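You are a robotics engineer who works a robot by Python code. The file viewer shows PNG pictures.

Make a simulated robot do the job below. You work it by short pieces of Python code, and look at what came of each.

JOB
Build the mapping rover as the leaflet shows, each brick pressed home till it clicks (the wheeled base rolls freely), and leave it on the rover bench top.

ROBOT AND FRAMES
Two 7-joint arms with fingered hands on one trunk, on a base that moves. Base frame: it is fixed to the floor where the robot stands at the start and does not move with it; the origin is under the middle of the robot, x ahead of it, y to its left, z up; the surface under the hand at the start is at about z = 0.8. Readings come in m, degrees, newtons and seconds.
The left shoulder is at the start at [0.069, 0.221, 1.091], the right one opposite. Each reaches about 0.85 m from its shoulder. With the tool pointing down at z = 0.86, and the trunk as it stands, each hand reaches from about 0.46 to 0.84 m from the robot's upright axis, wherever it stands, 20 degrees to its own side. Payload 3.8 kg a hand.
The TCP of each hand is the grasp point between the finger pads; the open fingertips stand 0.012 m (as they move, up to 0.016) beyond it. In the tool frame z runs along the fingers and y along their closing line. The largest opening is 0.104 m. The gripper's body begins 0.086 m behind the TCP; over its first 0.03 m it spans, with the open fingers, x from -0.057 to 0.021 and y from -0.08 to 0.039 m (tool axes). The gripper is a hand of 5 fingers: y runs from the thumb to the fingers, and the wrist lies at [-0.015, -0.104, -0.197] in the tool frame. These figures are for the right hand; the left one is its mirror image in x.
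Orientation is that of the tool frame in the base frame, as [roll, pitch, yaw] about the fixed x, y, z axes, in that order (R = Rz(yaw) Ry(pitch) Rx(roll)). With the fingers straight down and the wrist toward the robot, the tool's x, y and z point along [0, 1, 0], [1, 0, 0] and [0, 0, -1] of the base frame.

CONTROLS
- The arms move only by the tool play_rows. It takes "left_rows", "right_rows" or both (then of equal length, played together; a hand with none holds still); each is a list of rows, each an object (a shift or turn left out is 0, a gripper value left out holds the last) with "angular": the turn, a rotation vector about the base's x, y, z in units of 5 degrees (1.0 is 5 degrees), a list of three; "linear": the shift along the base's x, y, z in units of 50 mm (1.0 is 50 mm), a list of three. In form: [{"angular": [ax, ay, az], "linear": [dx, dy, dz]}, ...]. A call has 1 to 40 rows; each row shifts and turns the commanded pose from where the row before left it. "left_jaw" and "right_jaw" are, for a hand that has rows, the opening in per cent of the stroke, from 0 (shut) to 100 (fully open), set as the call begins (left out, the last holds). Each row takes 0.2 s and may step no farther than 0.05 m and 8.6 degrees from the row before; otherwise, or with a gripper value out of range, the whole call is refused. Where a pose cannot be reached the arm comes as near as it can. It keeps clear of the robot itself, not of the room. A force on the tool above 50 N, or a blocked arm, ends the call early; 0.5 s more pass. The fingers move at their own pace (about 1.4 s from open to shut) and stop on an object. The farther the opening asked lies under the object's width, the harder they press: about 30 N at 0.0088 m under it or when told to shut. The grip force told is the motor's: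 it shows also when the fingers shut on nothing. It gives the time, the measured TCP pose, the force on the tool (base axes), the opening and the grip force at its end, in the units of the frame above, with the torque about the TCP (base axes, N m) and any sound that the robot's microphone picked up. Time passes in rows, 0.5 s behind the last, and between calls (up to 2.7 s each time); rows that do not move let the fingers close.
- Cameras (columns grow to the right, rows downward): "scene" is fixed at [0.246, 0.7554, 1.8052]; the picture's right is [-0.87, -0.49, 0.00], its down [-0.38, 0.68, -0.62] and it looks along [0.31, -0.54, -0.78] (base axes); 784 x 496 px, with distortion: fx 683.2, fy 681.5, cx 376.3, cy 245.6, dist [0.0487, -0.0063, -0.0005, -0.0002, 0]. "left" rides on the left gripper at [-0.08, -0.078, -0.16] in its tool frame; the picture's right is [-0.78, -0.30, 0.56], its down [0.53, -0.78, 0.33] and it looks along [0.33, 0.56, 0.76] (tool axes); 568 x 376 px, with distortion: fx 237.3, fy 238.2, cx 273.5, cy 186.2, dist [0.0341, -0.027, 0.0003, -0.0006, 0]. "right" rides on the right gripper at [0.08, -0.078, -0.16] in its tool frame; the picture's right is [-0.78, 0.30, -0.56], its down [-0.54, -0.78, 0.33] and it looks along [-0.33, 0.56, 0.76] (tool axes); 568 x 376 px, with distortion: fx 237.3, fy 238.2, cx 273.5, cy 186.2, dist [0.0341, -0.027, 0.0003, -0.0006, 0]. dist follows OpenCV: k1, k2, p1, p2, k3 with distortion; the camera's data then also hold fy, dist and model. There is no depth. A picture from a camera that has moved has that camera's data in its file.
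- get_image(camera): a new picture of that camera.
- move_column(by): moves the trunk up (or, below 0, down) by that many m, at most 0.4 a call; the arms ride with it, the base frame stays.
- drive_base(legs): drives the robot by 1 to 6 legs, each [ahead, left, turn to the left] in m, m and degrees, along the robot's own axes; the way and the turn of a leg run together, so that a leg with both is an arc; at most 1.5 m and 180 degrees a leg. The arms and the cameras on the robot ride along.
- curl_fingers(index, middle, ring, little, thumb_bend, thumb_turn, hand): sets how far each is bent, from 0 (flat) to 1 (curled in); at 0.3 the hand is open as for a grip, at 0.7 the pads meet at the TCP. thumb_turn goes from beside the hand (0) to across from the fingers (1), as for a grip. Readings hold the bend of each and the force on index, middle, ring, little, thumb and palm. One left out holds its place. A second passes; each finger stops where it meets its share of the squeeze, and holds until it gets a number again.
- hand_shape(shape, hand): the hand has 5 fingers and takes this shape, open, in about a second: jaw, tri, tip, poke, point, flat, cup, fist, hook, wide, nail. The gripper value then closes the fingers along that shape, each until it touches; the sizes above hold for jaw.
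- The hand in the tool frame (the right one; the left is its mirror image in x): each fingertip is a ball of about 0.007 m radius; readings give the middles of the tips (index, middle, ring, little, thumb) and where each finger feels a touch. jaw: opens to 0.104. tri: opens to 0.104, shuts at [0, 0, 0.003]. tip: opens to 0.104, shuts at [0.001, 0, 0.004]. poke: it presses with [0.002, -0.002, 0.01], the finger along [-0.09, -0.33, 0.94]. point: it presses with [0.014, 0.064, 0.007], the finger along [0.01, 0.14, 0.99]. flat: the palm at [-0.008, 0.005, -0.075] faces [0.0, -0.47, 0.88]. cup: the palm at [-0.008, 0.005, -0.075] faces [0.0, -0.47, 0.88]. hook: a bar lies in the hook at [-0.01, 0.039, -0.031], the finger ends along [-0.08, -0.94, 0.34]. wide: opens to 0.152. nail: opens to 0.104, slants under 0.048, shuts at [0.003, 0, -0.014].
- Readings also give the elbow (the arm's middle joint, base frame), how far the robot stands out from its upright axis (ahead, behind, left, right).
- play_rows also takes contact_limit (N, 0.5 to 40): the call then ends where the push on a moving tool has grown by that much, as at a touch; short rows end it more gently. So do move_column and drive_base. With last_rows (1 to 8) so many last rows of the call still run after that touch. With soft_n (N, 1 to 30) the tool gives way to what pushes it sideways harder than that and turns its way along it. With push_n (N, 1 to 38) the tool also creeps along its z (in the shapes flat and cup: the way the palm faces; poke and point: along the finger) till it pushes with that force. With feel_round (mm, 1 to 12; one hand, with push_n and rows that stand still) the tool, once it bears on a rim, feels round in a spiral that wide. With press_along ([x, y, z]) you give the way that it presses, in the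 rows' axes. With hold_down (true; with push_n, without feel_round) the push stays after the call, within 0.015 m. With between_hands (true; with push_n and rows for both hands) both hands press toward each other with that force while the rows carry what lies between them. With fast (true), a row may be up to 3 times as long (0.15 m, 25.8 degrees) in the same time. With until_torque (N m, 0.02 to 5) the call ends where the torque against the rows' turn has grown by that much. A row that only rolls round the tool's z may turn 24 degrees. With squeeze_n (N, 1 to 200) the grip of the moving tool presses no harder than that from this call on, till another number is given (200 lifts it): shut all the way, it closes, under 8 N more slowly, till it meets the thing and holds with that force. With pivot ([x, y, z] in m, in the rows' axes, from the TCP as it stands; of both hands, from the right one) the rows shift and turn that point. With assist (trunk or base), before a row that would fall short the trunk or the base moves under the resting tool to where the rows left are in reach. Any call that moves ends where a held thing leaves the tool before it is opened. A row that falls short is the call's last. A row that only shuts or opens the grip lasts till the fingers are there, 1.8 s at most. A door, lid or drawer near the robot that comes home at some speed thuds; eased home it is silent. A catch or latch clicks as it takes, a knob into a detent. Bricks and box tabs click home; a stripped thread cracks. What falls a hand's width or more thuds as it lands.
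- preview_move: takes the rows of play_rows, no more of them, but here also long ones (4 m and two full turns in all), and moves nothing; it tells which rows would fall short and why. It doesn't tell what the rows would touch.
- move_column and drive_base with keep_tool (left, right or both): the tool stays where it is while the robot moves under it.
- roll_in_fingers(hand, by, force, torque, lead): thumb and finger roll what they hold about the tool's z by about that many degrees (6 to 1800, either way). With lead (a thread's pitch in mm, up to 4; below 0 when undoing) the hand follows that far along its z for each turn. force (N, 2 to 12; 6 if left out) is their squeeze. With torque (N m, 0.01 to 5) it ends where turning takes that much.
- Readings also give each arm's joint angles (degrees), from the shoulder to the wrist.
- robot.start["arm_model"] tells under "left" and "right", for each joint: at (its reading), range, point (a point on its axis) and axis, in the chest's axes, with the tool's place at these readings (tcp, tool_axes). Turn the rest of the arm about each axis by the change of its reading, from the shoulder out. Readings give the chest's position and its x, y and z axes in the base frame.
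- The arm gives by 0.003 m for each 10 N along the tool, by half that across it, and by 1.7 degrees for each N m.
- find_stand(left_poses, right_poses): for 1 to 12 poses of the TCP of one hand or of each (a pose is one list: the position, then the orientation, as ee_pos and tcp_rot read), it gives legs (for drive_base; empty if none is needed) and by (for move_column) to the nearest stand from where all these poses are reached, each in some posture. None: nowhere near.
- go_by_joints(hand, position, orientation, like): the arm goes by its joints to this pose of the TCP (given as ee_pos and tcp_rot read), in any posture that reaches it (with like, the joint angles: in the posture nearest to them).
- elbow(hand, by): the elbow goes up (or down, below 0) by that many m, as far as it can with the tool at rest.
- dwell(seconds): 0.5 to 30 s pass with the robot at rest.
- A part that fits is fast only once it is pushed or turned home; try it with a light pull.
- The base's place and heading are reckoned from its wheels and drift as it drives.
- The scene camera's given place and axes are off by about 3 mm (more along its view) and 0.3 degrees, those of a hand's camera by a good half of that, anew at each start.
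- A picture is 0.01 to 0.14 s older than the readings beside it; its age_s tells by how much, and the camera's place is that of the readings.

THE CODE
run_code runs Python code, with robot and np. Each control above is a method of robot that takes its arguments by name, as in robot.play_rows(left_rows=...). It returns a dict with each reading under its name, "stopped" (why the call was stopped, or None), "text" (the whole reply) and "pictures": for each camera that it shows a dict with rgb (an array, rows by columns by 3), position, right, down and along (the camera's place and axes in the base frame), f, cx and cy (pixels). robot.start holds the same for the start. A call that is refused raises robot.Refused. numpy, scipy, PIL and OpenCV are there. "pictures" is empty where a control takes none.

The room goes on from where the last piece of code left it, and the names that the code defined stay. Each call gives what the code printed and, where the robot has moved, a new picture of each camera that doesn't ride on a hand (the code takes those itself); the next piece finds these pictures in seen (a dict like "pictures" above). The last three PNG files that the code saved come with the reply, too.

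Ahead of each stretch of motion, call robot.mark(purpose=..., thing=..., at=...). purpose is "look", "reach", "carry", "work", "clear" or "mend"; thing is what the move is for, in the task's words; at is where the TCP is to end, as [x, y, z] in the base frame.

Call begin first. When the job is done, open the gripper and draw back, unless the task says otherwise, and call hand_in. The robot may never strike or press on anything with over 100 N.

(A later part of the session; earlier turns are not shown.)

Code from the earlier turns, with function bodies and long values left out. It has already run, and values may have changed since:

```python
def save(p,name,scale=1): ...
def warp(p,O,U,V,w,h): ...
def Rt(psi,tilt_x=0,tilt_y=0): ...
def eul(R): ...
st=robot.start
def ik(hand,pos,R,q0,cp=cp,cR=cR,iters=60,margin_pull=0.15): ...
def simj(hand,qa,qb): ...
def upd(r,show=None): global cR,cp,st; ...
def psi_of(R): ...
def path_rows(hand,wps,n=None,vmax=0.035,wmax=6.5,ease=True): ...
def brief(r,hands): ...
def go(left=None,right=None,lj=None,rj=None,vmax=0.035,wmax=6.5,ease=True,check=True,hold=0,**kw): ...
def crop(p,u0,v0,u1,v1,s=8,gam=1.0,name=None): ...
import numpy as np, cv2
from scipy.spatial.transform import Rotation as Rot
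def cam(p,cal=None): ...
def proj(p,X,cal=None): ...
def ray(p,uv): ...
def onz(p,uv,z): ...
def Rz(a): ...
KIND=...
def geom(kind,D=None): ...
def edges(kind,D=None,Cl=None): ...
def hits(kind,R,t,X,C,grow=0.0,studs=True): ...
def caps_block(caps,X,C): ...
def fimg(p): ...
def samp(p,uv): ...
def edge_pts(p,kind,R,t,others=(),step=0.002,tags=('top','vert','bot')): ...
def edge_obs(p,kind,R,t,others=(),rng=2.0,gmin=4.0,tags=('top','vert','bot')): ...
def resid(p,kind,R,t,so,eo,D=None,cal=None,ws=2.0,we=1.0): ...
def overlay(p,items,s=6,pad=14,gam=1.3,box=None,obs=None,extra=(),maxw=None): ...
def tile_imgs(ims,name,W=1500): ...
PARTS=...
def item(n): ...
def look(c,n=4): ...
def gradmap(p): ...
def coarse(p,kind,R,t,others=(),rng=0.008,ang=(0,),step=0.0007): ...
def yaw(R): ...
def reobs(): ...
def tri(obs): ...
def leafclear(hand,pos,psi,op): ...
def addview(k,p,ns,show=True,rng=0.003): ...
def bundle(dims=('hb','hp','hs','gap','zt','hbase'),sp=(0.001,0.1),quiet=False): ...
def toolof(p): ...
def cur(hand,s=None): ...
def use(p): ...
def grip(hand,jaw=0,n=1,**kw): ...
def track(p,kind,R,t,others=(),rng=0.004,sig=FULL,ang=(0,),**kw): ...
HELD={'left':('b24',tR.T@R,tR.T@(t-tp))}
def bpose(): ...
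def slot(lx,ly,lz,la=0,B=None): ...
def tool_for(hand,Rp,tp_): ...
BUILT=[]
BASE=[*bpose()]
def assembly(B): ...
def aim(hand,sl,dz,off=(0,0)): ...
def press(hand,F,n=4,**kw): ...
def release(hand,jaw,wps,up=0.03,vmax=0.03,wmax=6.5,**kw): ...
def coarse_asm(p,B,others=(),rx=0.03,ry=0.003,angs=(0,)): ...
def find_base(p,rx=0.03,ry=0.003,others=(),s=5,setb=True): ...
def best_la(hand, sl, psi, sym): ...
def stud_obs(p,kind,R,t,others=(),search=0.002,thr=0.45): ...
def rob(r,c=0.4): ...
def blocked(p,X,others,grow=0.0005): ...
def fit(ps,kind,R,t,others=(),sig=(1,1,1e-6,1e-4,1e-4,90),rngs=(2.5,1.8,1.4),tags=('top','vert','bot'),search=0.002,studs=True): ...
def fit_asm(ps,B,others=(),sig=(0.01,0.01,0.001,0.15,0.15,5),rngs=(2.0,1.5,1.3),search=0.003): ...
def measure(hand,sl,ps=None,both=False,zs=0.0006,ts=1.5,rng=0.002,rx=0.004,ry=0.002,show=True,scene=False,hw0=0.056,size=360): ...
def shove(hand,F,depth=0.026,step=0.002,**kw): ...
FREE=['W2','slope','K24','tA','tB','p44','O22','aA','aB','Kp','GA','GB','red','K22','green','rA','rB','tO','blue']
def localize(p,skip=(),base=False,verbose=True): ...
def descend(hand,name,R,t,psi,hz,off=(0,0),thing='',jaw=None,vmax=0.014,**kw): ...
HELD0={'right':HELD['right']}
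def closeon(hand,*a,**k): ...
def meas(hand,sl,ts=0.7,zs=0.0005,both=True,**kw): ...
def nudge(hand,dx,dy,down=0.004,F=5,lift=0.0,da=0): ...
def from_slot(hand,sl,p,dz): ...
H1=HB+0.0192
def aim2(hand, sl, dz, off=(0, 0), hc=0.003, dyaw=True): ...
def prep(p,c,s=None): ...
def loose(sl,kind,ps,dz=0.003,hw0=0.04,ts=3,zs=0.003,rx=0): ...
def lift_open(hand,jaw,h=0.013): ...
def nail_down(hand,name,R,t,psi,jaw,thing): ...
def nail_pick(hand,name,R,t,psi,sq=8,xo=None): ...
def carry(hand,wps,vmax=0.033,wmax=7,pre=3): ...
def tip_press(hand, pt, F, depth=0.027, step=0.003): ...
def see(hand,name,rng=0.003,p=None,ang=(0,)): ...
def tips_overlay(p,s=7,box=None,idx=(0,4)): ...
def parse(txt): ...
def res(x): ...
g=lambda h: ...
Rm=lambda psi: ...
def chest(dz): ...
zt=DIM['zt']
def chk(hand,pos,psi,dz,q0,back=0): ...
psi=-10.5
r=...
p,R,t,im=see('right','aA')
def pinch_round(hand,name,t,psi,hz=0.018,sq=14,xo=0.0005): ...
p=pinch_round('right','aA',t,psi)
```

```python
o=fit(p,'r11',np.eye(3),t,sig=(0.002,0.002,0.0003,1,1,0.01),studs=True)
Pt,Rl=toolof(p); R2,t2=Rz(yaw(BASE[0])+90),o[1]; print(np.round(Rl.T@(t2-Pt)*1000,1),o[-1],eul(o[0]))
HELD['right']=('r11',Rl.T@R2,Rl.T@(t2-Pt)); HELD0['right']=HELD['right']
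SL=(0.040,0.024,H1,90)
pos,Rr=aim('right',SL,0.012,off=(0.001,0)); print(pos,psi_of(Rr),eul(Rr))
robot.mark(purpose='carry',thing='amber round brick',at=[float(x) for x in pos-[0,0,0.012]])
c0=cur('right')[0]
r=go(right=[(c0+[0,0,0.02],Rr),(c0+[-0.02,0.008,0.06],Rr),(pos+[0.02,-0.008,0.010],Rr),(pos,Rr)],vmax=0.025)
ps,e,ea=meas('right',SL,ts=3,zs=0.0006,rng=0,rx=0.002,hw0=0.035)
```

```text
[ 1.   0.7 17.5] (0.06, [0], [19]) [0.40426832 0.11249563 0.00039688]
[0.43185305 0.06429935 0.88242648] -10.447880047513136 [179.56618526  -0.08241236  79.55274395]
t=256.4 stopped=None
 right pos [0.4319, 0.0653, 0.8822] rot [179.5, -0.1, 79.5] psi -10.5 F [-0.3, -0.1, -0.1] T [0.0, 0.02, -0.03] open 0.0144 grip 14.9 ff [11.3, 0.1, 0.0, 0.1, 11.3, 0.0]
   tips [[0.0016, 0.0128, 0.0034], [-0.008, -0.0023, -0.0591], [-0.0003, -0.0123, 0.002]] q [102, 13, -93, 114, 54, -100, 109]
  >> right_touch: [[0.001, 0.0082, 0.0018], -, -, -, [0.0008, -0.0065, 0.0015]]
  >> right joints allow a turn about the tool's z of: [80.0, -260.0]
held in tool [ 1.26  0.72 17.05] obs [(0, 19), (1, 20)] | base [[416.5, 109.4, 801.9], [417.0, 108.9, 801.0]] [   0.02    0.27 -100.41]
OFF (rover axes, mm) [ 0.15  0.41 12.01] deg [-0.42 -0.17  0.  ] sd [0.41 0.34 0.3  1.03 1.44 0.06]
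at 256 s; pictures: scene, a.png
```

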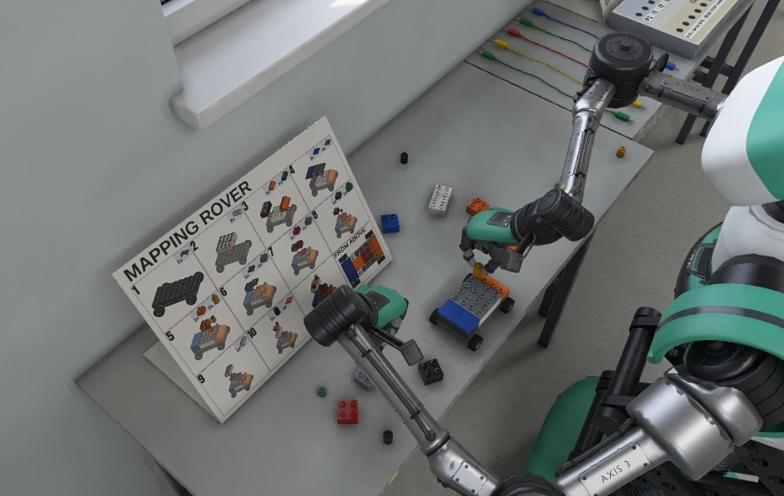

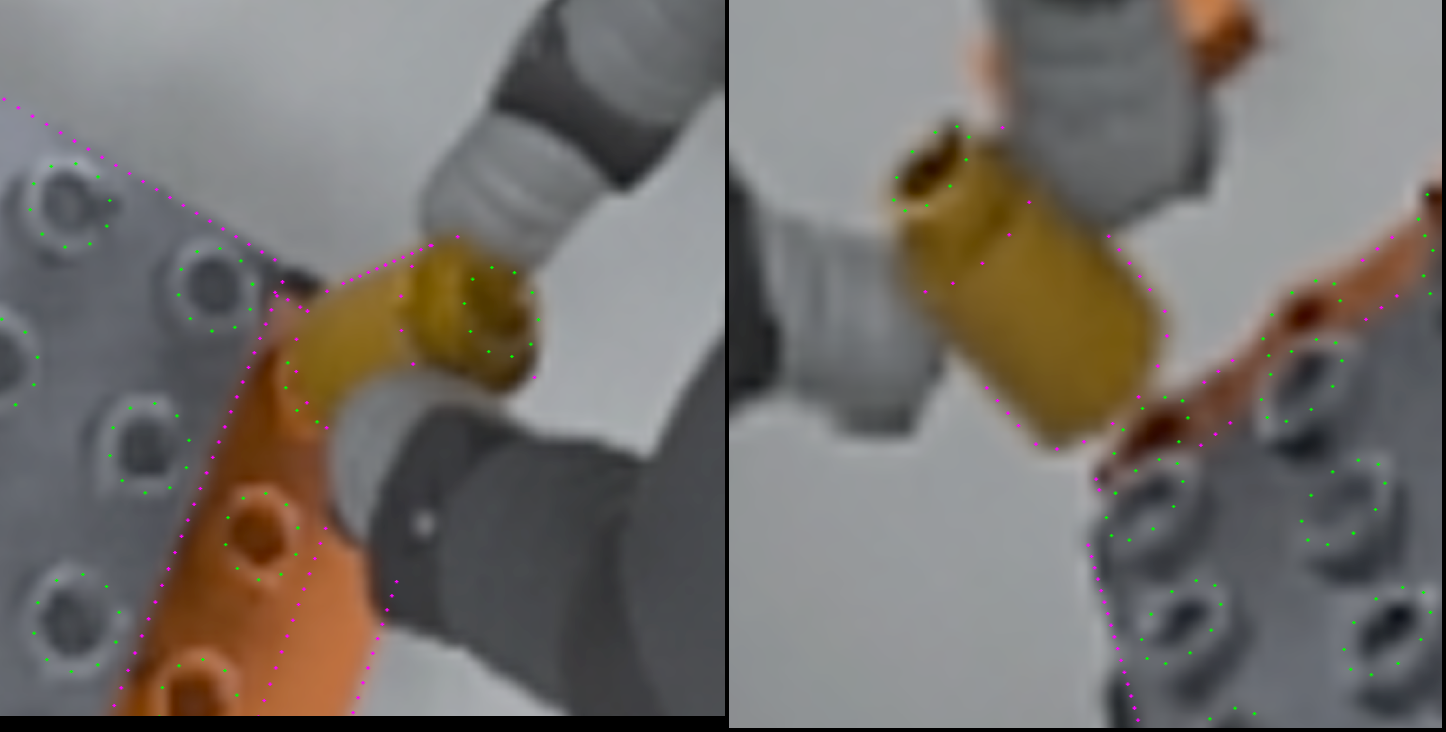

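```python
pos,Rr=aim2('right',SL,0.0052,off=(0.0006,0),dyaw=False)
r=go(right=[(pos,Rr)],vmax=0.004,wmax=2,contact_limit=3)
ps,e,ea=meas('right',SL,ts=2,zs=0.0006,rng=0,rx=0.001,hw0=0.035)
```

```text
t=257.5 stopped=None
 right pos [0.431, 0.0653, 0.8725] rot [179.6, -0.1, 79.5] psi -10.5 F [-0.5, 0.0, -0.2] T [0.01, -0.05, -0.01] open 0.0144 grip 13.9 ff [11.3, 0.0, 0.0, 0.0, 11.4, 0.1]
   tips [[0.0016, 0.0128, 0.0034], [-0.008, -0.0023, -0.0591], [-0.0003, -0.0123, 0.002]] q [102, 13, -94, 114, 53, -100, 110]
  >> right_touch: [[0.0006, 0.0089, 0.0028], -, -, -, [0.0006, -0.0069, 0.0021]]
  >> right joints allow a turn about the tool's z of: [80.0, -260.0]
held in tool [ 1.81  0.51 16.86] obs [(0, 18), (1, 17)] | base [[416.4, 109.3, 802.5], [417.2, 108.7, 801.0]] [  -0.05    0.19 -100.34]
OFF (rover axes, mm) [0.21 0.08 4.06] deg [-0.8   0.94 -0.  ] sd [0.41 0.35 0.35 1.   1.37 0.05]
at 258 s; pictures: scene, a.png
```

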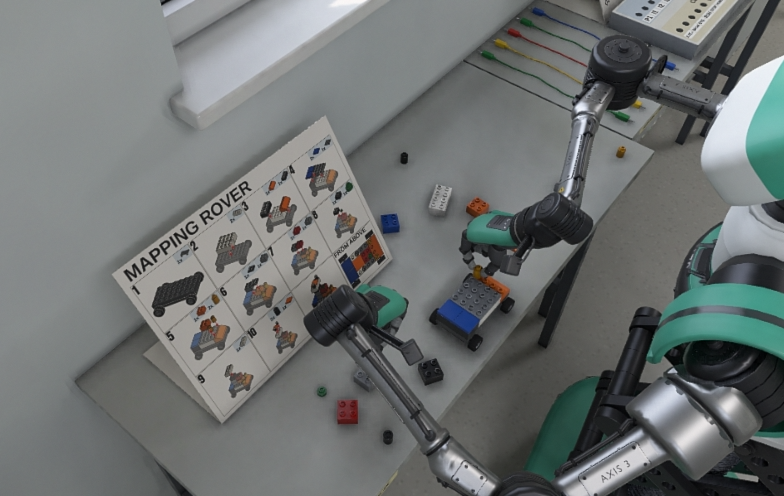

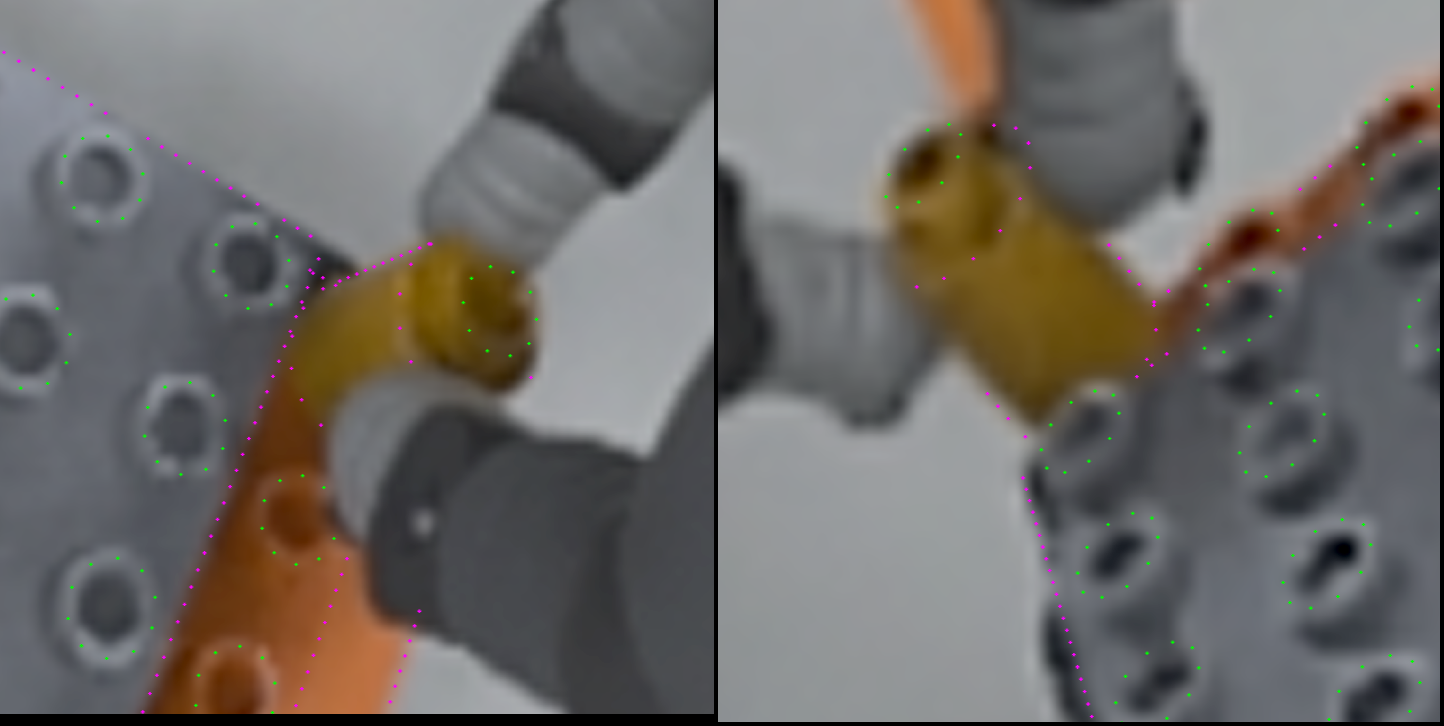

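```python
robot.mark(purpose='work',thing='amber round brick',at=[float(x) for x in cur('right')[0]-[0,0,0.004]])
r=shove('right',12,depth=0.012,step=0.0015)
ps,e,ea=meas('right',SL,ts=2,zs=0.001,rng=0,rx=0.002,hw0=0.035)
```

```text
t=259.5 stopped=None
 right pos [0.4323, 0.0653, 0.8687] rot [179.3, -0.2, 79.6] psi -10.4 F [-3.7, -0.7, 11.3] T [0.04, -0.04, -0.01] open 0.0145 grip 14.1 ff [12.0, 0.1, 0.0, 0.0, 15.3, 0.0]
   tips [[0.0016, 0.0128, 0.0034], [-0.008, -0.0023, -0.0591], [0.0008, -0.012, 0.0021]] q [101, 13, -95, 114, 52, -100, 110]
  >> right_touch: [[0.0009, 0.0076, 0.0028], -, -, -, [0.0009, -0.0071, 0.0016]]
  >> right joints allow a turn about the tool's z of: [80.0, -260.0]
  >> heard: click
held in tool [ 1.91  0.56 15.95] obs [(1, 14), (1, 11)] | base [[416.3, 109.7, 802.8], [417.2, 108.9, 801.0]] [  -0.09    0.13 -100.44]
OFF (rover axes, mm) [-0.09  0.29 -0.5 ] deg [0.42 1.02 0.  ] sd [0.59 0.52 0.38 1.32 1.54 0.05]
at 259 s; pictures: scene, a.png
```

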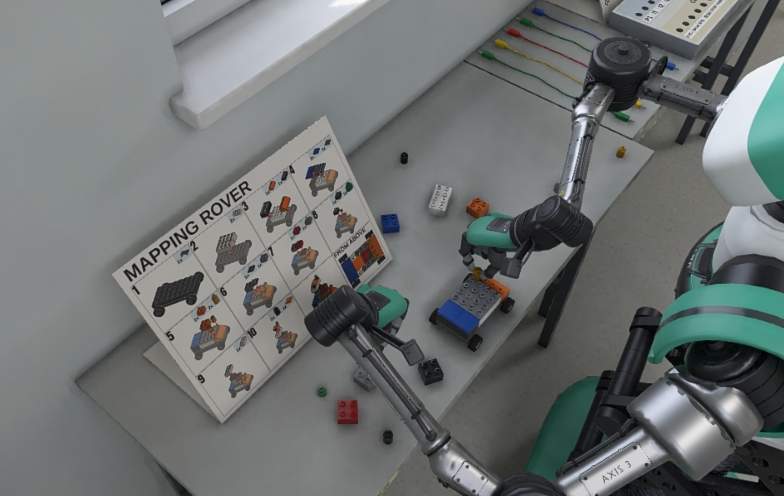

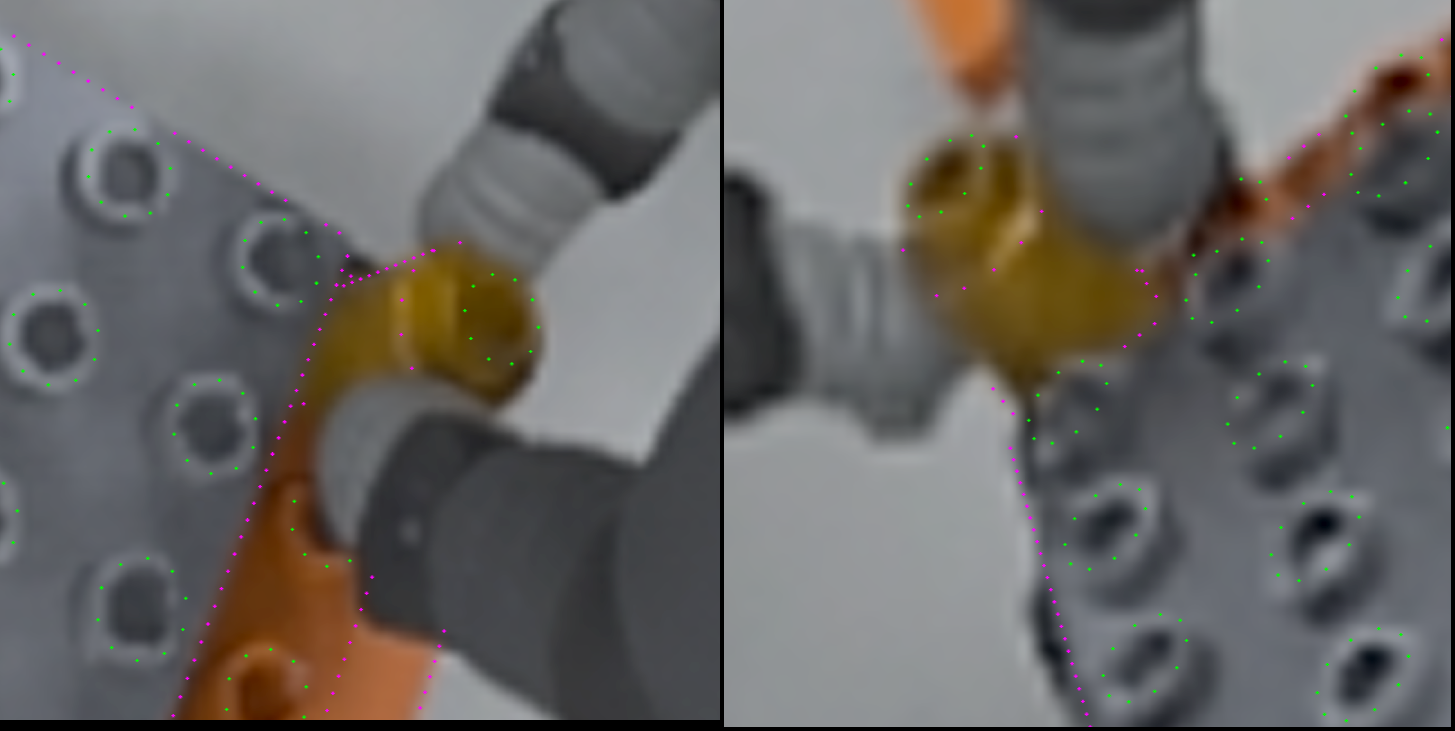

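```python
BUILT.append(('aA','r11',0.040,0.024,H1,0)); HELD.pop('right',None)
r=press('right',1.5,3)
tB=np.array([PARTS['aB'][1],PARTS['aB'][2],zt])
robot.mark(purpose='reach',thing='second amber round brick',at=[float(tB[0]),float(tB[1]),zt+0.018])
wps=[(np.array([0.45,-0.03,0.905]),Rt(-5)),(np.array([0.44,-0.2,0.89]),Rt(12)),(np.array([0.37,-0.35,0.872]),Rt(28)),(tB+[0.003,0.003,0.055],Rt(35)),(tB+[0,0,0.043],Rt(35))]
r=release('right',32,wps,up=0.028,vmax=0.036)
p,R,t,im=see('right','aB',rng=0.008); print(t)
save(p,'r.png',2); tile_imgs([im],'o.png')
```

```text
t=260.3 stopped=None
 right pos [0.4318, 0.0653, 0.8698] rot [179.4, 0.1, 79.6] psi -10.4 F [-0.4, 0.1, 1.8] T [-0.01, -0.04, 0.01] open 0.0141 grip 14.0 ff [11.6, 0.0, 0.1, 0.0, 12.3, 0.1]
   tips [[0.0016, 0.0128, 0.0034], [-0.008, -0.0023, -0.0591], [0.0008, -0.012, 0.0021]] q [101, 13, -94, 114, 53, -100, 110]
  >> left_mean force: [-0.08, -0.16, 0.06]
  >> right_mean force: [-1.79, 0.4, 5.23]
  >> right_touch: [[0.0013, 0.0083, 0.003], -, -, -, [0.0017, -0.0066, 0.002]]
  >> right joints allow a turn about the tool's z of: [80.0, -260.0]
t=265.9 stopped=None
 right pos [0.3125, -0.4083, 0.8456] rot [-179.9, -0.6, 124.9] psi 34.9 F [0.1, 0.0, -0.5] T [-0.01, -0.02, -0.01] open 0.0353 grip 0.1 ff [0.0, 0.0, 0.1, 0.0, 0.0, 0.0]
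   tips [[0.0, 0.0228, 0.0034], [-0.0075, -0.004, -0.0469], [0.0, -0.0251, 0.0034]] q [102, 128, -100, 131, 107, -53, -41]
  >> right joints allow a turn about the tool's z of: [30.0, -170.0]
loc ['GB'] [-0.39  0.89  0.13  0.06  0.01  0.12] sd [0.6  0.56 0.62]
aB shift [1.1 2.1] 0.0 (0.23, [1], [36]) in tool [ 0.6  1.8 43.9] psi 34.9
[ 0.31405554 -0.40417872  0.80191544]
at 266 s; pictures: scene, r.png, o.png
```

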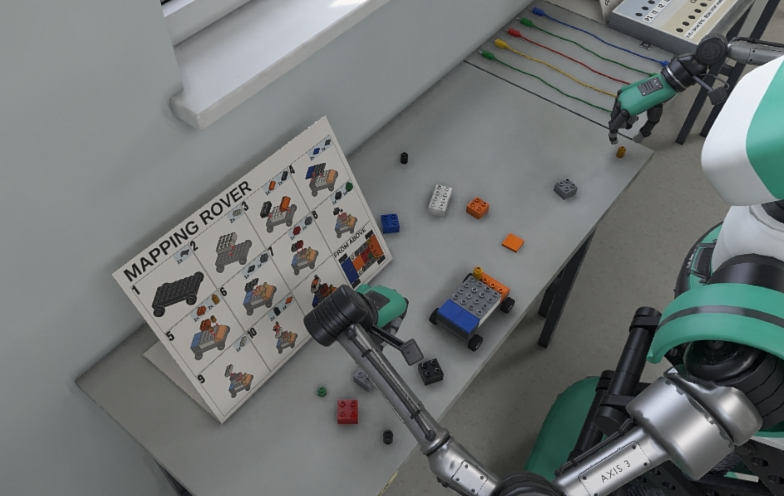

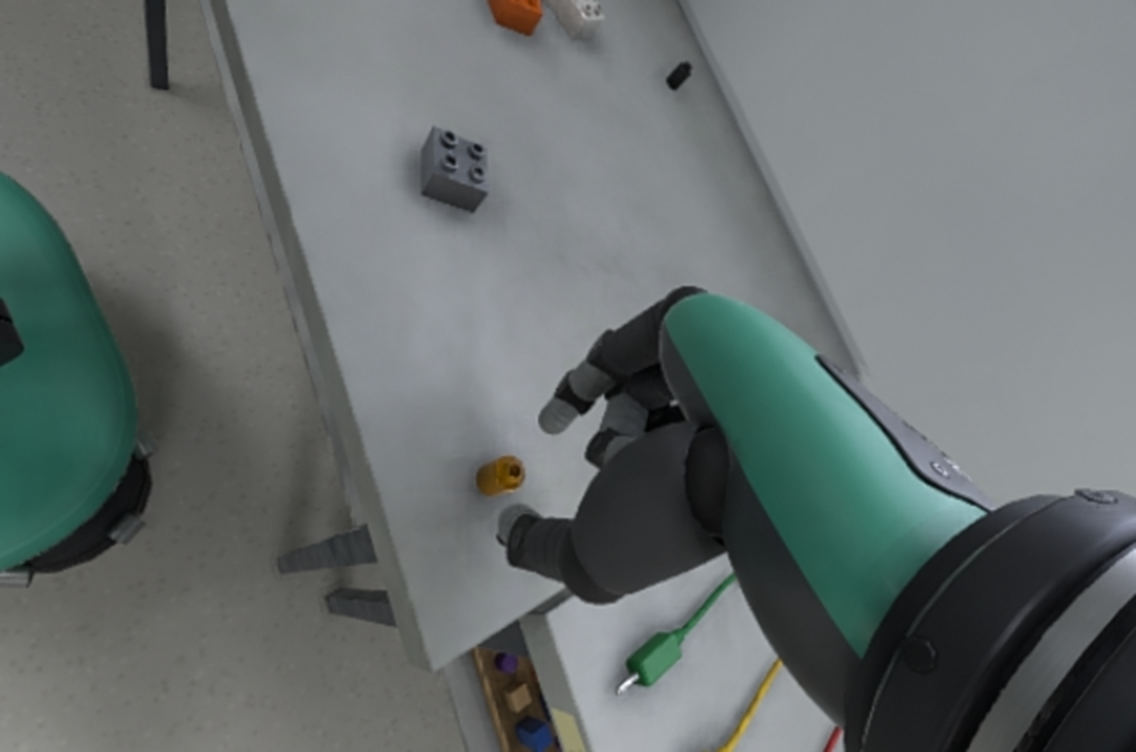

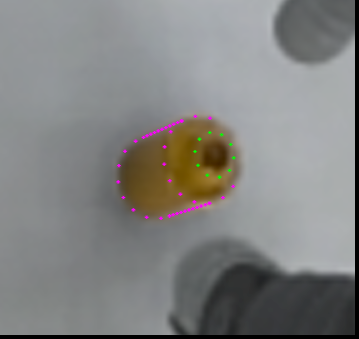

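```python
def pinch_round(hand,name,t,psi,hz=0.018,sq=14,xo=0.0007):
    Rg=Rt(psi); sx=1 if hand=='right' else -1
    tg=t+np.array([0,0,hz])-Rg@np.array([sx*xo,0.0005,0])
    r=go(**{hand:[(tg+[0,0,0.008],Rg),(tg,Rg)]},vmax=0.008)
    p,R,t,im=see(hand,name,rng=0.001)
    Pt,Rl=toolof(p); e=Rl.T@(t-Pt)
    if abs(e[0]-sx*xo)>0.0015 or abs(e[1]-0.0005)>0.0026:
        print('recentre',e)
        tg=t+np.array([0,0,hz])-Rg@np.array([sx*xo,0.0005,0])
        r=go(**{hand:[(tg,Rg)]},vmax=0.004)
        p,R,t,im=see(hand,name,rng=0.001)
    r=grip(hand,0,1,squeeze_n=sq)
    p=look(hand); localize(p,skip=(name,))
    k=PARTS[name][0]
    o=track(p,k,np.eye(3),t,rng=0.002,sig=(0.002,0.002,0.0003,1,1,0.01))
    Pt,Rl=toolof(p); R2,t2=Rz(psi),o[1]
    print('held',np.round(Rl.T@(t2-Pt)*1000,1),np.round(eul(o[0]),1),o[-1])
    HELD[hand]=(k,Rl.T@R2,Rl.T@(t2-Pt)); HELD0[hand]=HELD[hand]; use(p)
    if name in FREE: FREE.remove(name)
    tile_imgs([im,overlay(p,[(k,R2,t2)],s=8)],'o.png')
    return p
p=pinch_round('right','aB',t,35,hz=0.019)
```

```text
t=267.4 stopped=None
 right pos [0.3135, -0.4068, 0.8195] rot [-179.7, 0.5, 124.8] psi 34.8 F [-0.6, 0.1, 0.2] T [0.0, 0.01, -0.02] open 0.0353 grip 0.0 ff [0.0, 0.0, 0.1, 0.0, 0.0, 0.1]
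   tips [[0.0, 0.0228, 0.0034], [-0.0075, -0.004, -0.0469], [0.0, -0.0251, 0.0034]] q [102, 127, -104, 131, 104, -49, -42]
  >> right joints allow a turn about the tool's z of: [30.0, -170.0]
loc ['GB'] [ 0.07  0.68  0.21  0.05 -0.02  0.08] sd [0.6  0.54 0.59]
aB shift [1.4 2. ] 0.0 (0.18, [0], [35]) in tool [ 0.8  1.1 18.9] psi 34.9
t=269.5 stopped=None
 right pos [0.3136, -0.4067, 0.8198] rot [-179.7, 0.5, 124.8] psi 34.8 F [0.4, -0.6, -0.1] T [0.02, 0.0, 0.0] open 0.0129 grip 14.0 ff [12.3, 0.0, 0.0, 0.0, 12.3, 0.0]
   tips [[0.0014, 0.013, 0.0035], [-0.0079, -0.0032, -0.0521], [0.0001, -0.0121, 0.0027]] q [102, 127, -104, 131, 104, -49, -42]
  >> left_mean force: [0.09, 0.05, 0.06]
  >> right_mean force: [0.19, 0.16, 0.11]
  >> right_touch: [[-0.0003, 0.0075, 0.0041], -, -, -, [0.0001, -0.0067, 0.0037]]
  >> right joints allow a turn about the tool's z of: [30.0, -170.0]
loc ['GB'] [ 0.21  0.71  0.21  0.04 -0.04  0.07] sd [0.6  0.54 0.58]
held [ 0.4  0.5 19.4] [-0.5  0.  -0. ] (0.13, [1], [19])
at 269 s; pictures: scene, o.png
```

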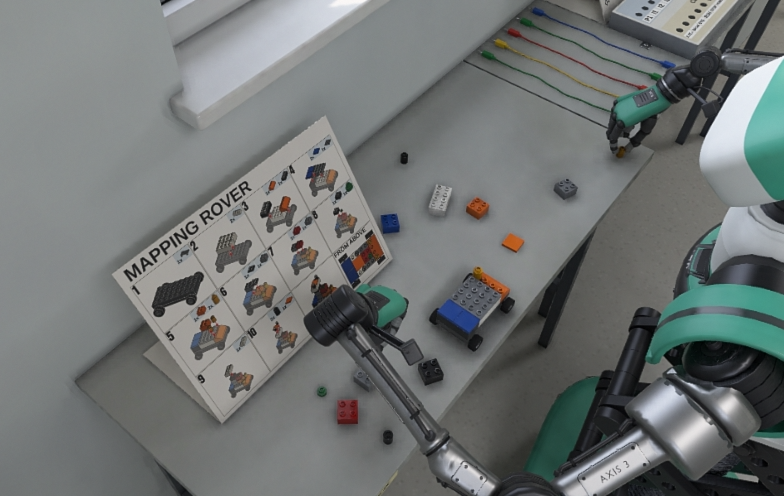

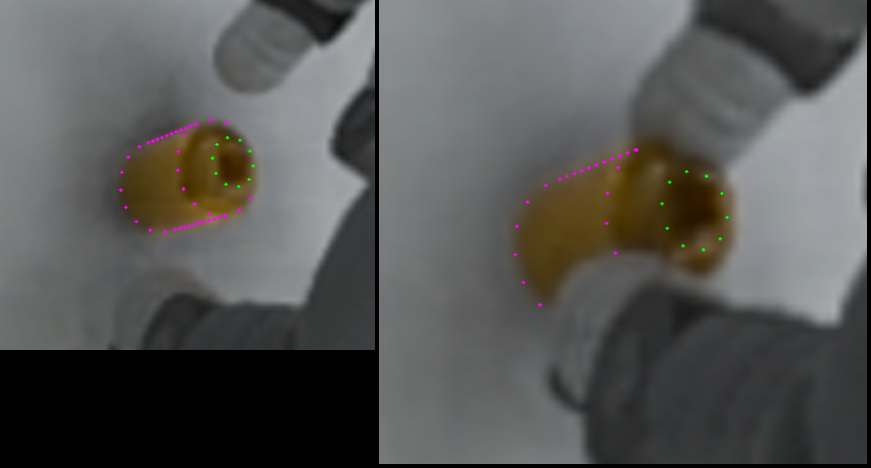

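```python
SL=(0.040,-0.024,H1,90)
pos,Rr=aim('right',SL,0.011,off=(0.001,0)); print(pos,psi_of(Rr),eul(Rr))
robot.mark(purpose='carry',thing='second amber round brick',at=[float(x) for x in pos-[0,0,0.011]])
c0=cur('right')[0]
wps=[(c0+[0.002,0.002,0.025],Rt(35)),(np.array([0.37,-0.35,0.875]),Rt(28)),(np.array([0.44,-0.2,0.89]),Rt(12)),(np.array([0.43,-0.04,0.895]),Rt(-4)),(pos+[0.006,-0.02,0.006],Rr),(pos,Rr)]
r=go(right=wps,vmax=0.036)
ps,e,ea=meas('right',SL,ts=3,zs=0.0006,rng=0,rx=0.003,hw0=0.035)
```

```text
[0.38512909 0.07309661 0.88426165] 34.902488973312046 [-179.84584785    0.34172947  124.90340838]
t=274.6 stopped=None
 right pos [0.3877, 0.0704, 0.8816] rot [-179.7, 0.3, 124.7] psi 34.7 F [0.7, 0.4, 0.7] T [-0.02, 0.0, -0.03] open 0.0127 grip 14.1 ff [12.2, 0.0, 0.0, 0.0, 12.2, 0.0]
   tips [[0.001, 0.0121, 0.0039], [-0.0076, -0.0018, -0.0582], [0.0001, -0.0121, 0.0027]] q [100, 27, -92, 128, 53, -76, 71]
  >> right_touch: [[-0.0002, 0.0077, 0.0039], -, -, -, [0.0002, -0.0071, 0.0025]]
  >> right joints allow a turn about the tool's z of: [110.0, -220.0]
held in tool [ 0.6   0.3  18.72] obs [(1, 16), (1, 19)] | base [[417.5, 109.7, 801.2], [417.1, 108.6, 801.0]] [   0.02    0.01 -100.41]
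OFF (rover axes, mm) [ 4.17  1.39 10.95] deg [-0.6  -2.83  0.  ] sd [0.36 0.27 0.29 0.8  1.32 0.09]
at 275 s; pictures: scene, a.png
```

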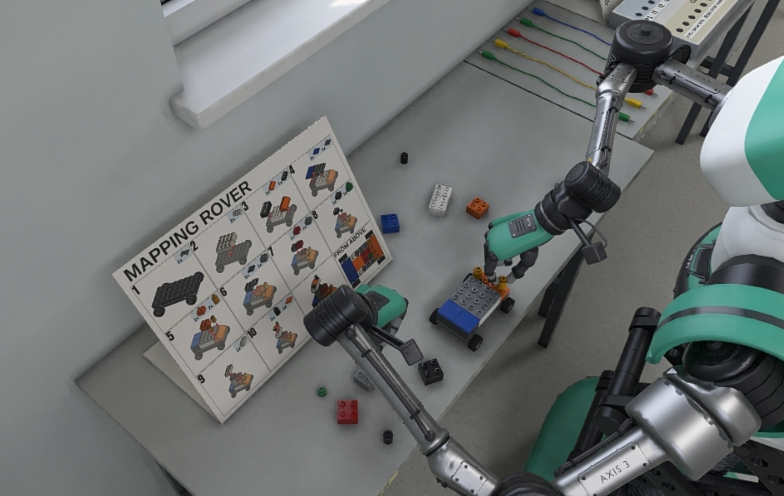

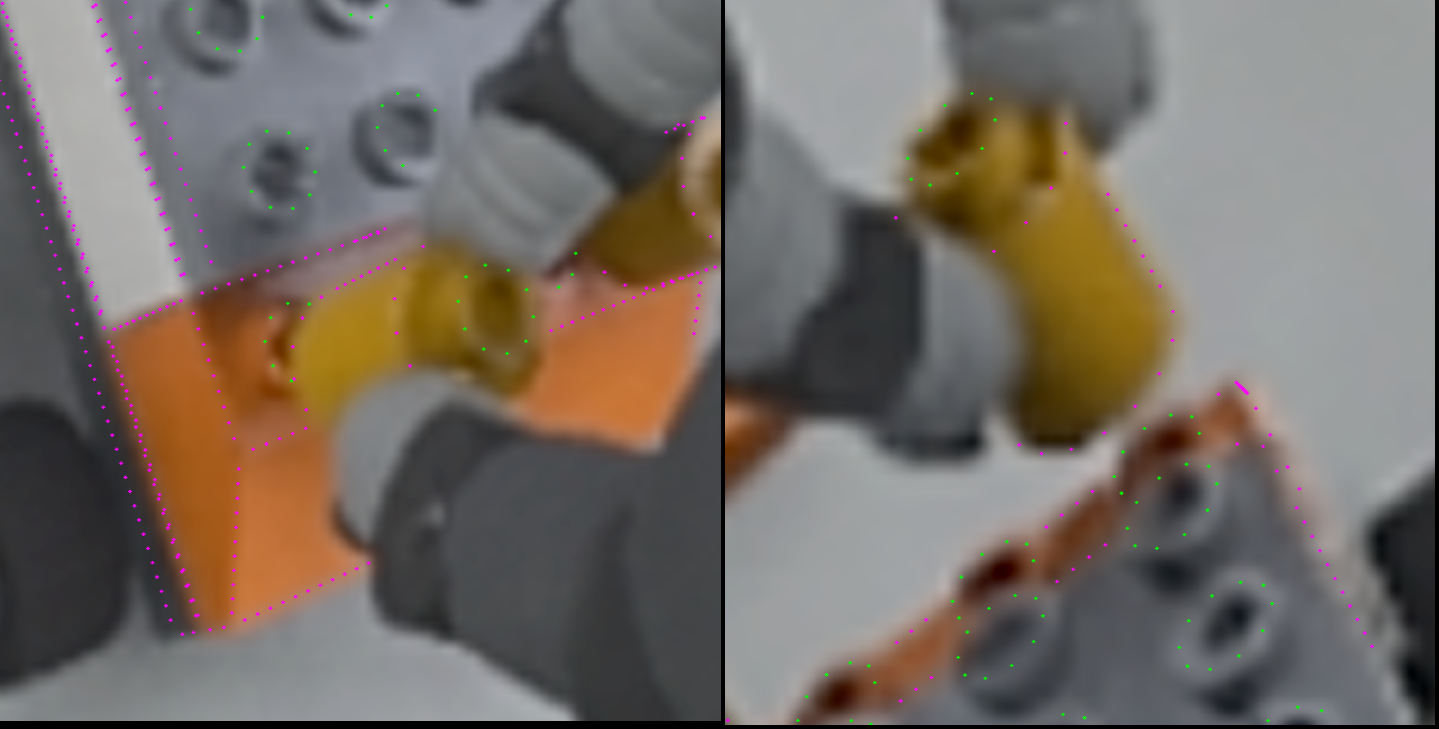

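```python
def aimr(hand,SL,dz,psi=None,off=(0,0),level=0.0):
    c0,R0=cur(hand); k,Rh,th=HELD[hand]
    Rs,ts_=slot(SL[0]+off[0],SL[1]+off[1],SL[2]+dz,0,BASE)
    Rn=R0 if psi is None else Rz(psi-psi_of(R0))@R0
    if level:
        a=(Rn@Rh)[:,2]; v=np.cross(a,[0,0,1.]); Rn=Rot.from_rotvec(v*level).as_matrix()@Rn
    return ts_-Rn@th,Rn
pos,Rr=aimr('right',SL,0.0065,psi=-12,off=(0.0007,0),level=0.6); print(pos,eul(Rr))
r=go(right=[(pos,Rr)],vmax=0.004,wmax=7)
ps,e,ea=meas('right',SL,ts=2,zs=0.0006,rng=0,rx=0.002,hw0=0.035)
```

```text
[0.38569169 0.07340696 0.87759337] [178.81013697  -0.49375445  78.00249382]
t=276.9 stopped=None
 right pos [0.3827, 0.076, 0.8767] rot [178.7, -0.8, 78.4] psi -11.6 F [-1.0, 0.0, 0.2] T [0.0, 0.02, -0.01] open 0.0127 grip 14.0 ff [12.2, 0.1, 0.0, 0.0, 12.2, 0.0]
   tips [[0.001, 0.0121, 0.0039], [-0.0076, -0.0018, -0.0582], [0.0001, -0.0121, 0.0027]] q [104, 9, -95, 120, 56, -105, 120]
  >> right_touch: [[-0.0003, 0.0092, 0.0037], -, -, -, [-0.0004, -0.0068, 0.0038]]
  >> right joints allow a turn about the tool's z of: [60.0, -270.0]
held in tool [ 1.35 -0.04 18.46] obs [(0, 17), (1, 16)] | base [[416.7, 111.0, 802.5], [417.2, 110.3, 801.1]] [   0.02    0.05 -100.46]
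OFF (rover axes, mm) [ 0.07 -2.47  5.31] deg [-0.83  2.7  -0.  ] sd [0.44 0.27 0.31 0.85 1.44 0.08]
at 277 s; pictures: scene, a.png
```

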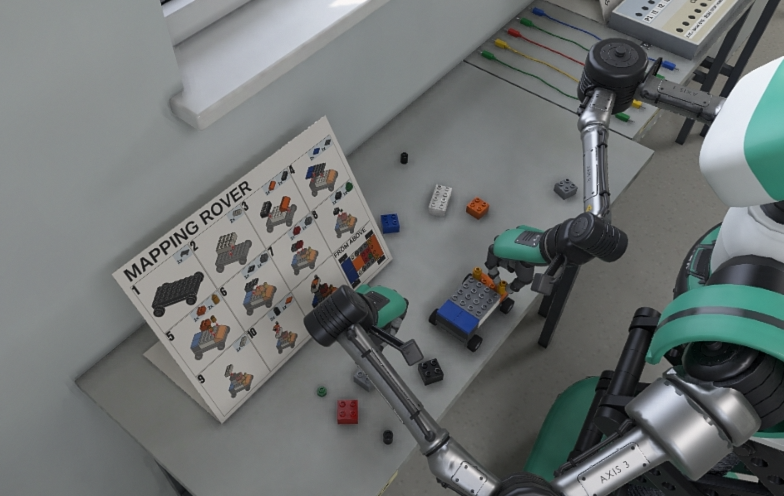

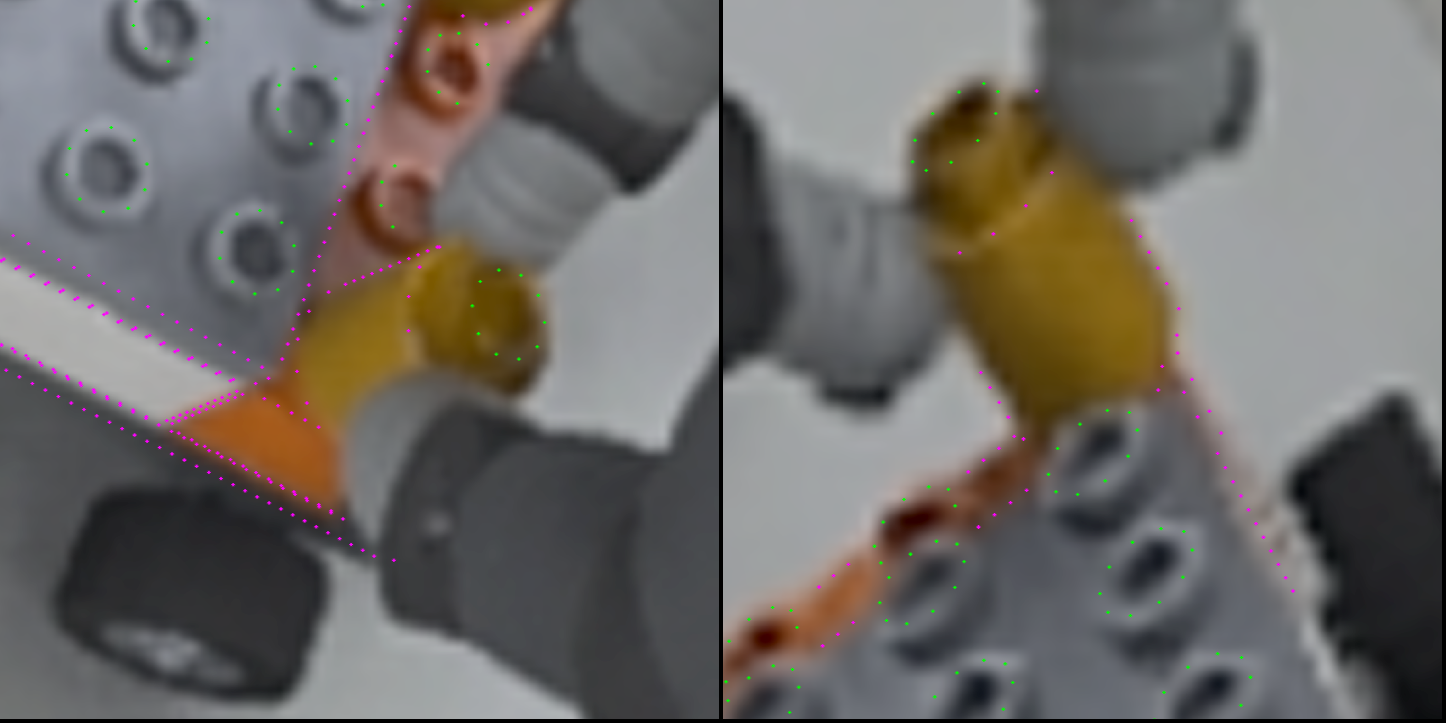

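```python
pos,Rr=aimr('right',SL,0.0048,off=(0.0002,-0.0003),level=0.3); print(pos,eul(Rr))
r=go(right=[(pos,Rr)],vmax=0.002,wmax=2)
ps,e,ea=meas('right',SL,ts=2,zs=0.0006,rng=0,rx=0.002,hw0=0.035)
```

```text
[0.38478407 0.0746918  0.87686454] [178.5350593    0.14112829  78.20596074]
t=277.9 stopped=None
 right pos [0.3867, 0.076, 0.8774] rot [178.4, 0.0, 78.4] psi -11.6 F [-0.4, 0.3, -1.0] T [-0.02, 0.0, 0.04] open 0.0126 grip 14.4 ff [12.1, 0.0, 0.0, 0.0, 12.2, 0.0]
   tips [[0.001, 0.0121, 0.0039], [-0.0076, -0.0018, -0.0582], [0.0001, -0.0121, 0.0027]] q [107, 8, -97, 119, 59, -103, 121]
  >> right_touch: [[-0.0001, 0.0081, 0.0037], -, -, -, [-0.0004, -0.0071, 0.0036]]
  >> right joints allow a turn about the tool's z of: [60.0, -270.0]
held in tool [ 0.72  0.25 18.64] obs [(0, 14), (1, 16)] | base [[416.8, 111.4, 802.2], [417.3, 110.3, 800.9]] [   0.04    0.12 -100.46]
OFF (rover axes, mm) [0.73 1.03 5.6 ] deg [-0.88  1.79 -0.  ] sd [0.45 0.29 0.34 0.87 1.48 0.08]
at 278 s; pictures: scene, a.png
```

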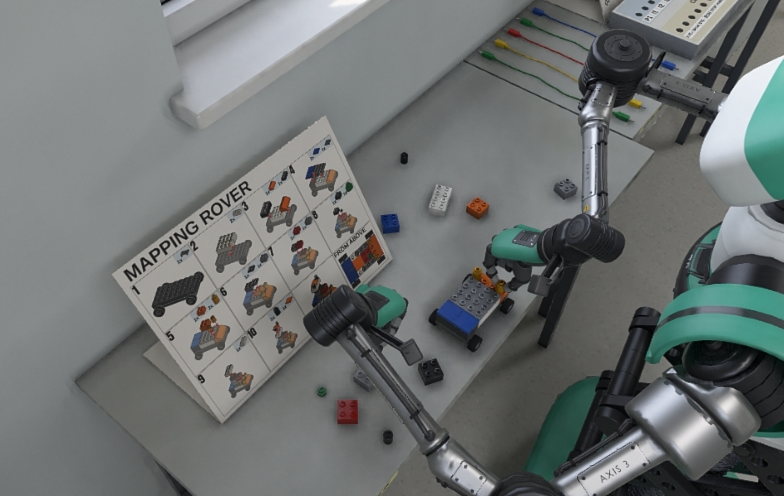

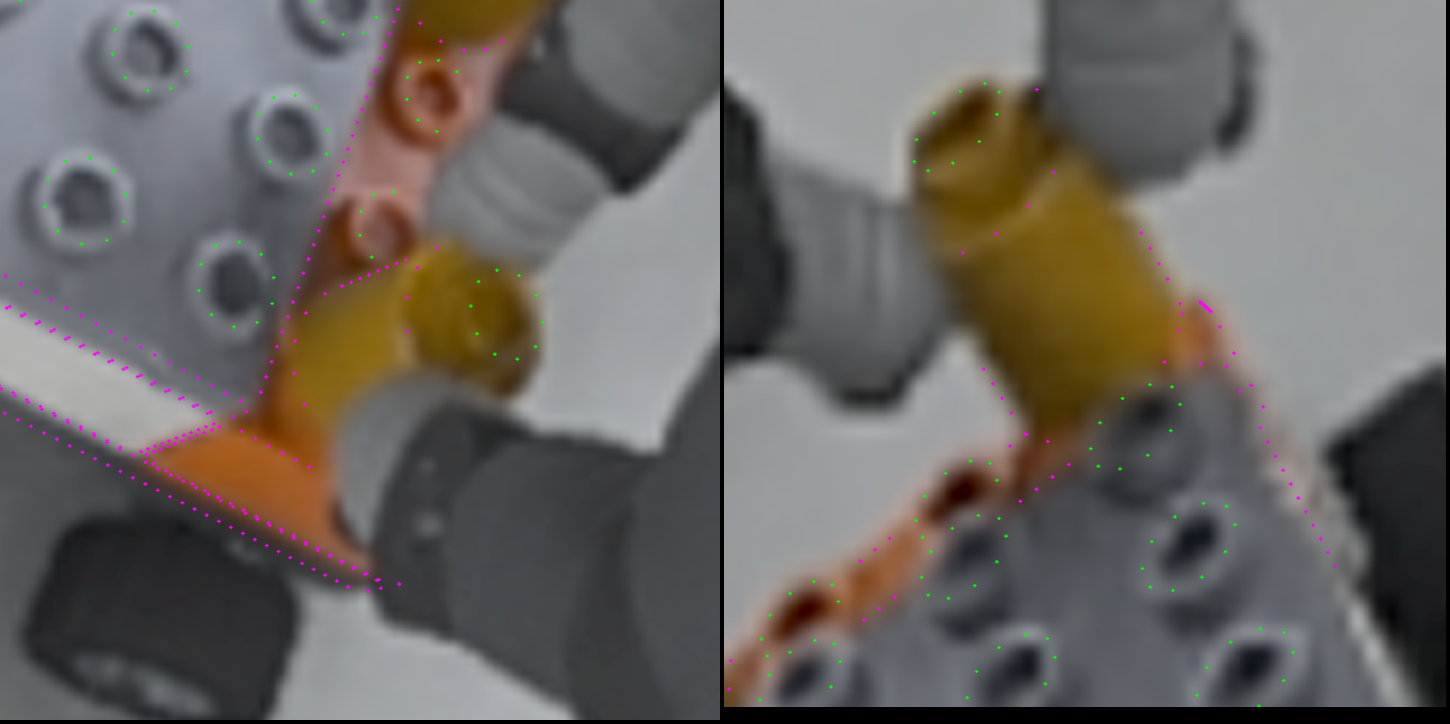

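```python
r=nudge('right',-0.0005,-0.0007,down=0.004,F=3)
ps,e,ea=meas('right',SL,ts=2,zs=0.0006,rng=0,rx=0.002,hw0=0.035)
```

```text
t=279.7 stopped=stopped in row 5 (right hand): the force on the tool changed by as much as was asked; the commanded pose now lies on the row's line, as far along as the tool got
 right pos [0.3865, 0.0772, 0.874] rot [178.3, -0.1, 78.4] psi -11.6 F [0.1, 0.2, 1.0] T [0.03, 0.04, -0.02] open 0.0119 grip 14.4 ff [12.4, 0.0, 0.1, 0.0, 12.7, 0.0]
   tips [[0.001, 0.0121, 0.0039], [-0.0076, -0.0018, -0.0582], [-0.0001, -0.0118, 0.0032]] q [107, 8, -97, 118, 58, -102, 121]
  >> right_touch: [[0.001, 0.0083, 0.0038], -, -, -, [-0.0006, -0.0063, 0.0027]]
  >> right joints allow a turn about the tool's z of: [60.0, -270.0]
  >> stopped in row 5 (right hand): the force on the tool changed by as much as was asked; the commanded pose now lies on the row's line, as far along as the tool got
held in tool [ 1.2   0.35 18.54] obs [(0, 14), (1, 13)] | base [[417.1, 112.2, 802.3], [417.4, 111.6, 801.3]] [  -0.01    0.16 -100.08]
OFF (rover axes, mm) [0.08 0.07 2.38] deg [0.16 2.38 0.  ] sd [0.53 0.29 0.38 0.86 1.58 0.08]
at 280 s; pictures: scene, a.png
```

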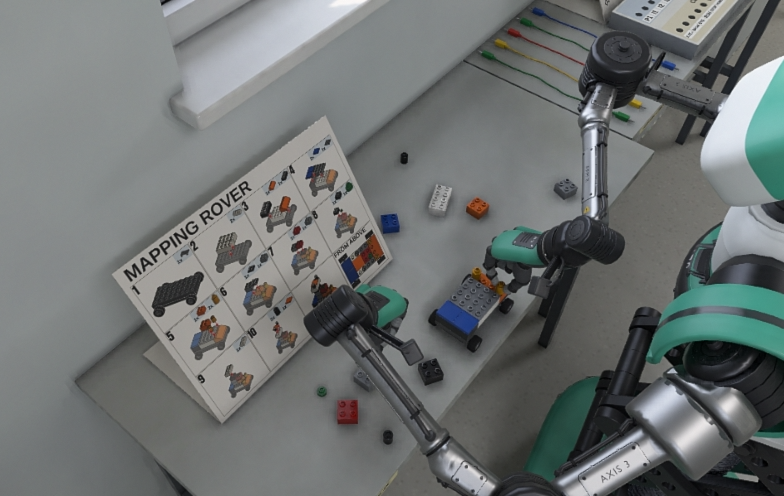

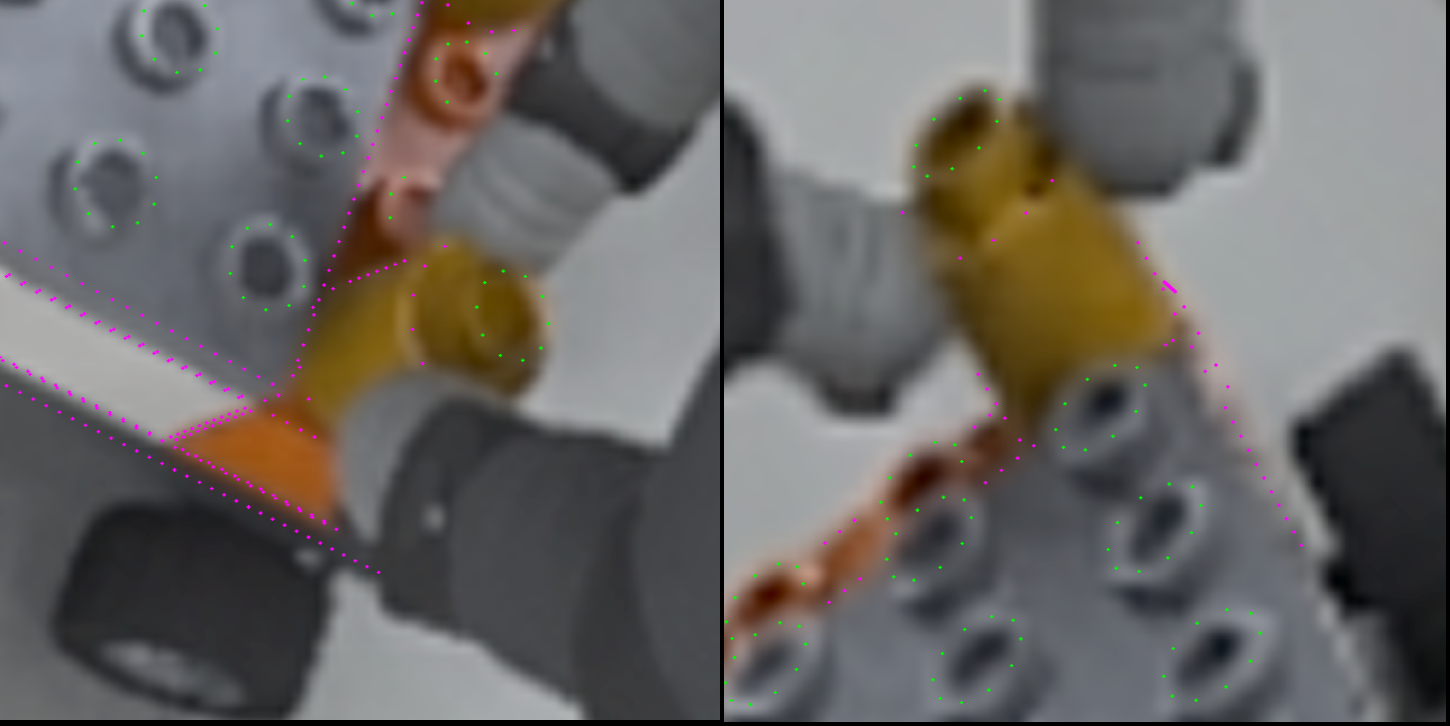

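```python
robot.mark(purpose='work',thing='second amber round brick',at=[float(x) for x in cur('right')[0]-[0,0,0.003]])
r=shove('right',10,depth=0.012,step=0.0015)
ps,e,ea=meas('right',SL,ts=2,zs=0.001,rng=0,rx=0.002,hw0=0.035)
```

```text
t=281.6 stopped=stopped in row 7 (right hand): the force on the tool changed by as much as was asked; the commanded pose now lies on the row's line, as far along as the tool got
 right pos [0.3853, 0.0774, 0.8702] rot [178.3, -0.1, 78.4] psi -11.6 F [1.1, 0.1, 2.6] T [0.03, 0.01, -0.03] open 0.0119 grip 13.5 ff [12.9, 0.0, 0.0, 0.0, 12.5, 0.1]
   tips [[0.001, 0.0121, 0.0039], [-0.0076, -0.0018, -0.0582], [-0.0001, -0.0118, 0.0032]] q [106, 7, -98, 118, 58, -102, 121]
  >> right_touch: [[0.0014, 0.0076, 0.0042], -, -, -, [-0.0004, -0.0057, 0.0023]]
  >> right joints allow a turn about the tool's z of: [60.0, -270.0]
  >> heard: click
  >> stopped in row 7 (right hand): the force on the tool changed by as much as was asked; the commanded pose now lies on the row's line, as far along as the tool got
held in tool [ 1.11  0.25 18.06] obs [(0, 11), (1, 11)] | base [[417.2, 112.9, 802.1], [417.5, 112.4, 801.5]] [   0.02    0.15 -100.17]
OFF (rover axes, mm) [ 0.04  0.15 -0.4 ] deg [0.02 0.43 0.  ] sd [0.59 0.35 0.39 0.97 1.73 0.08]
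at 282 s; pictures: scene, a.png
```

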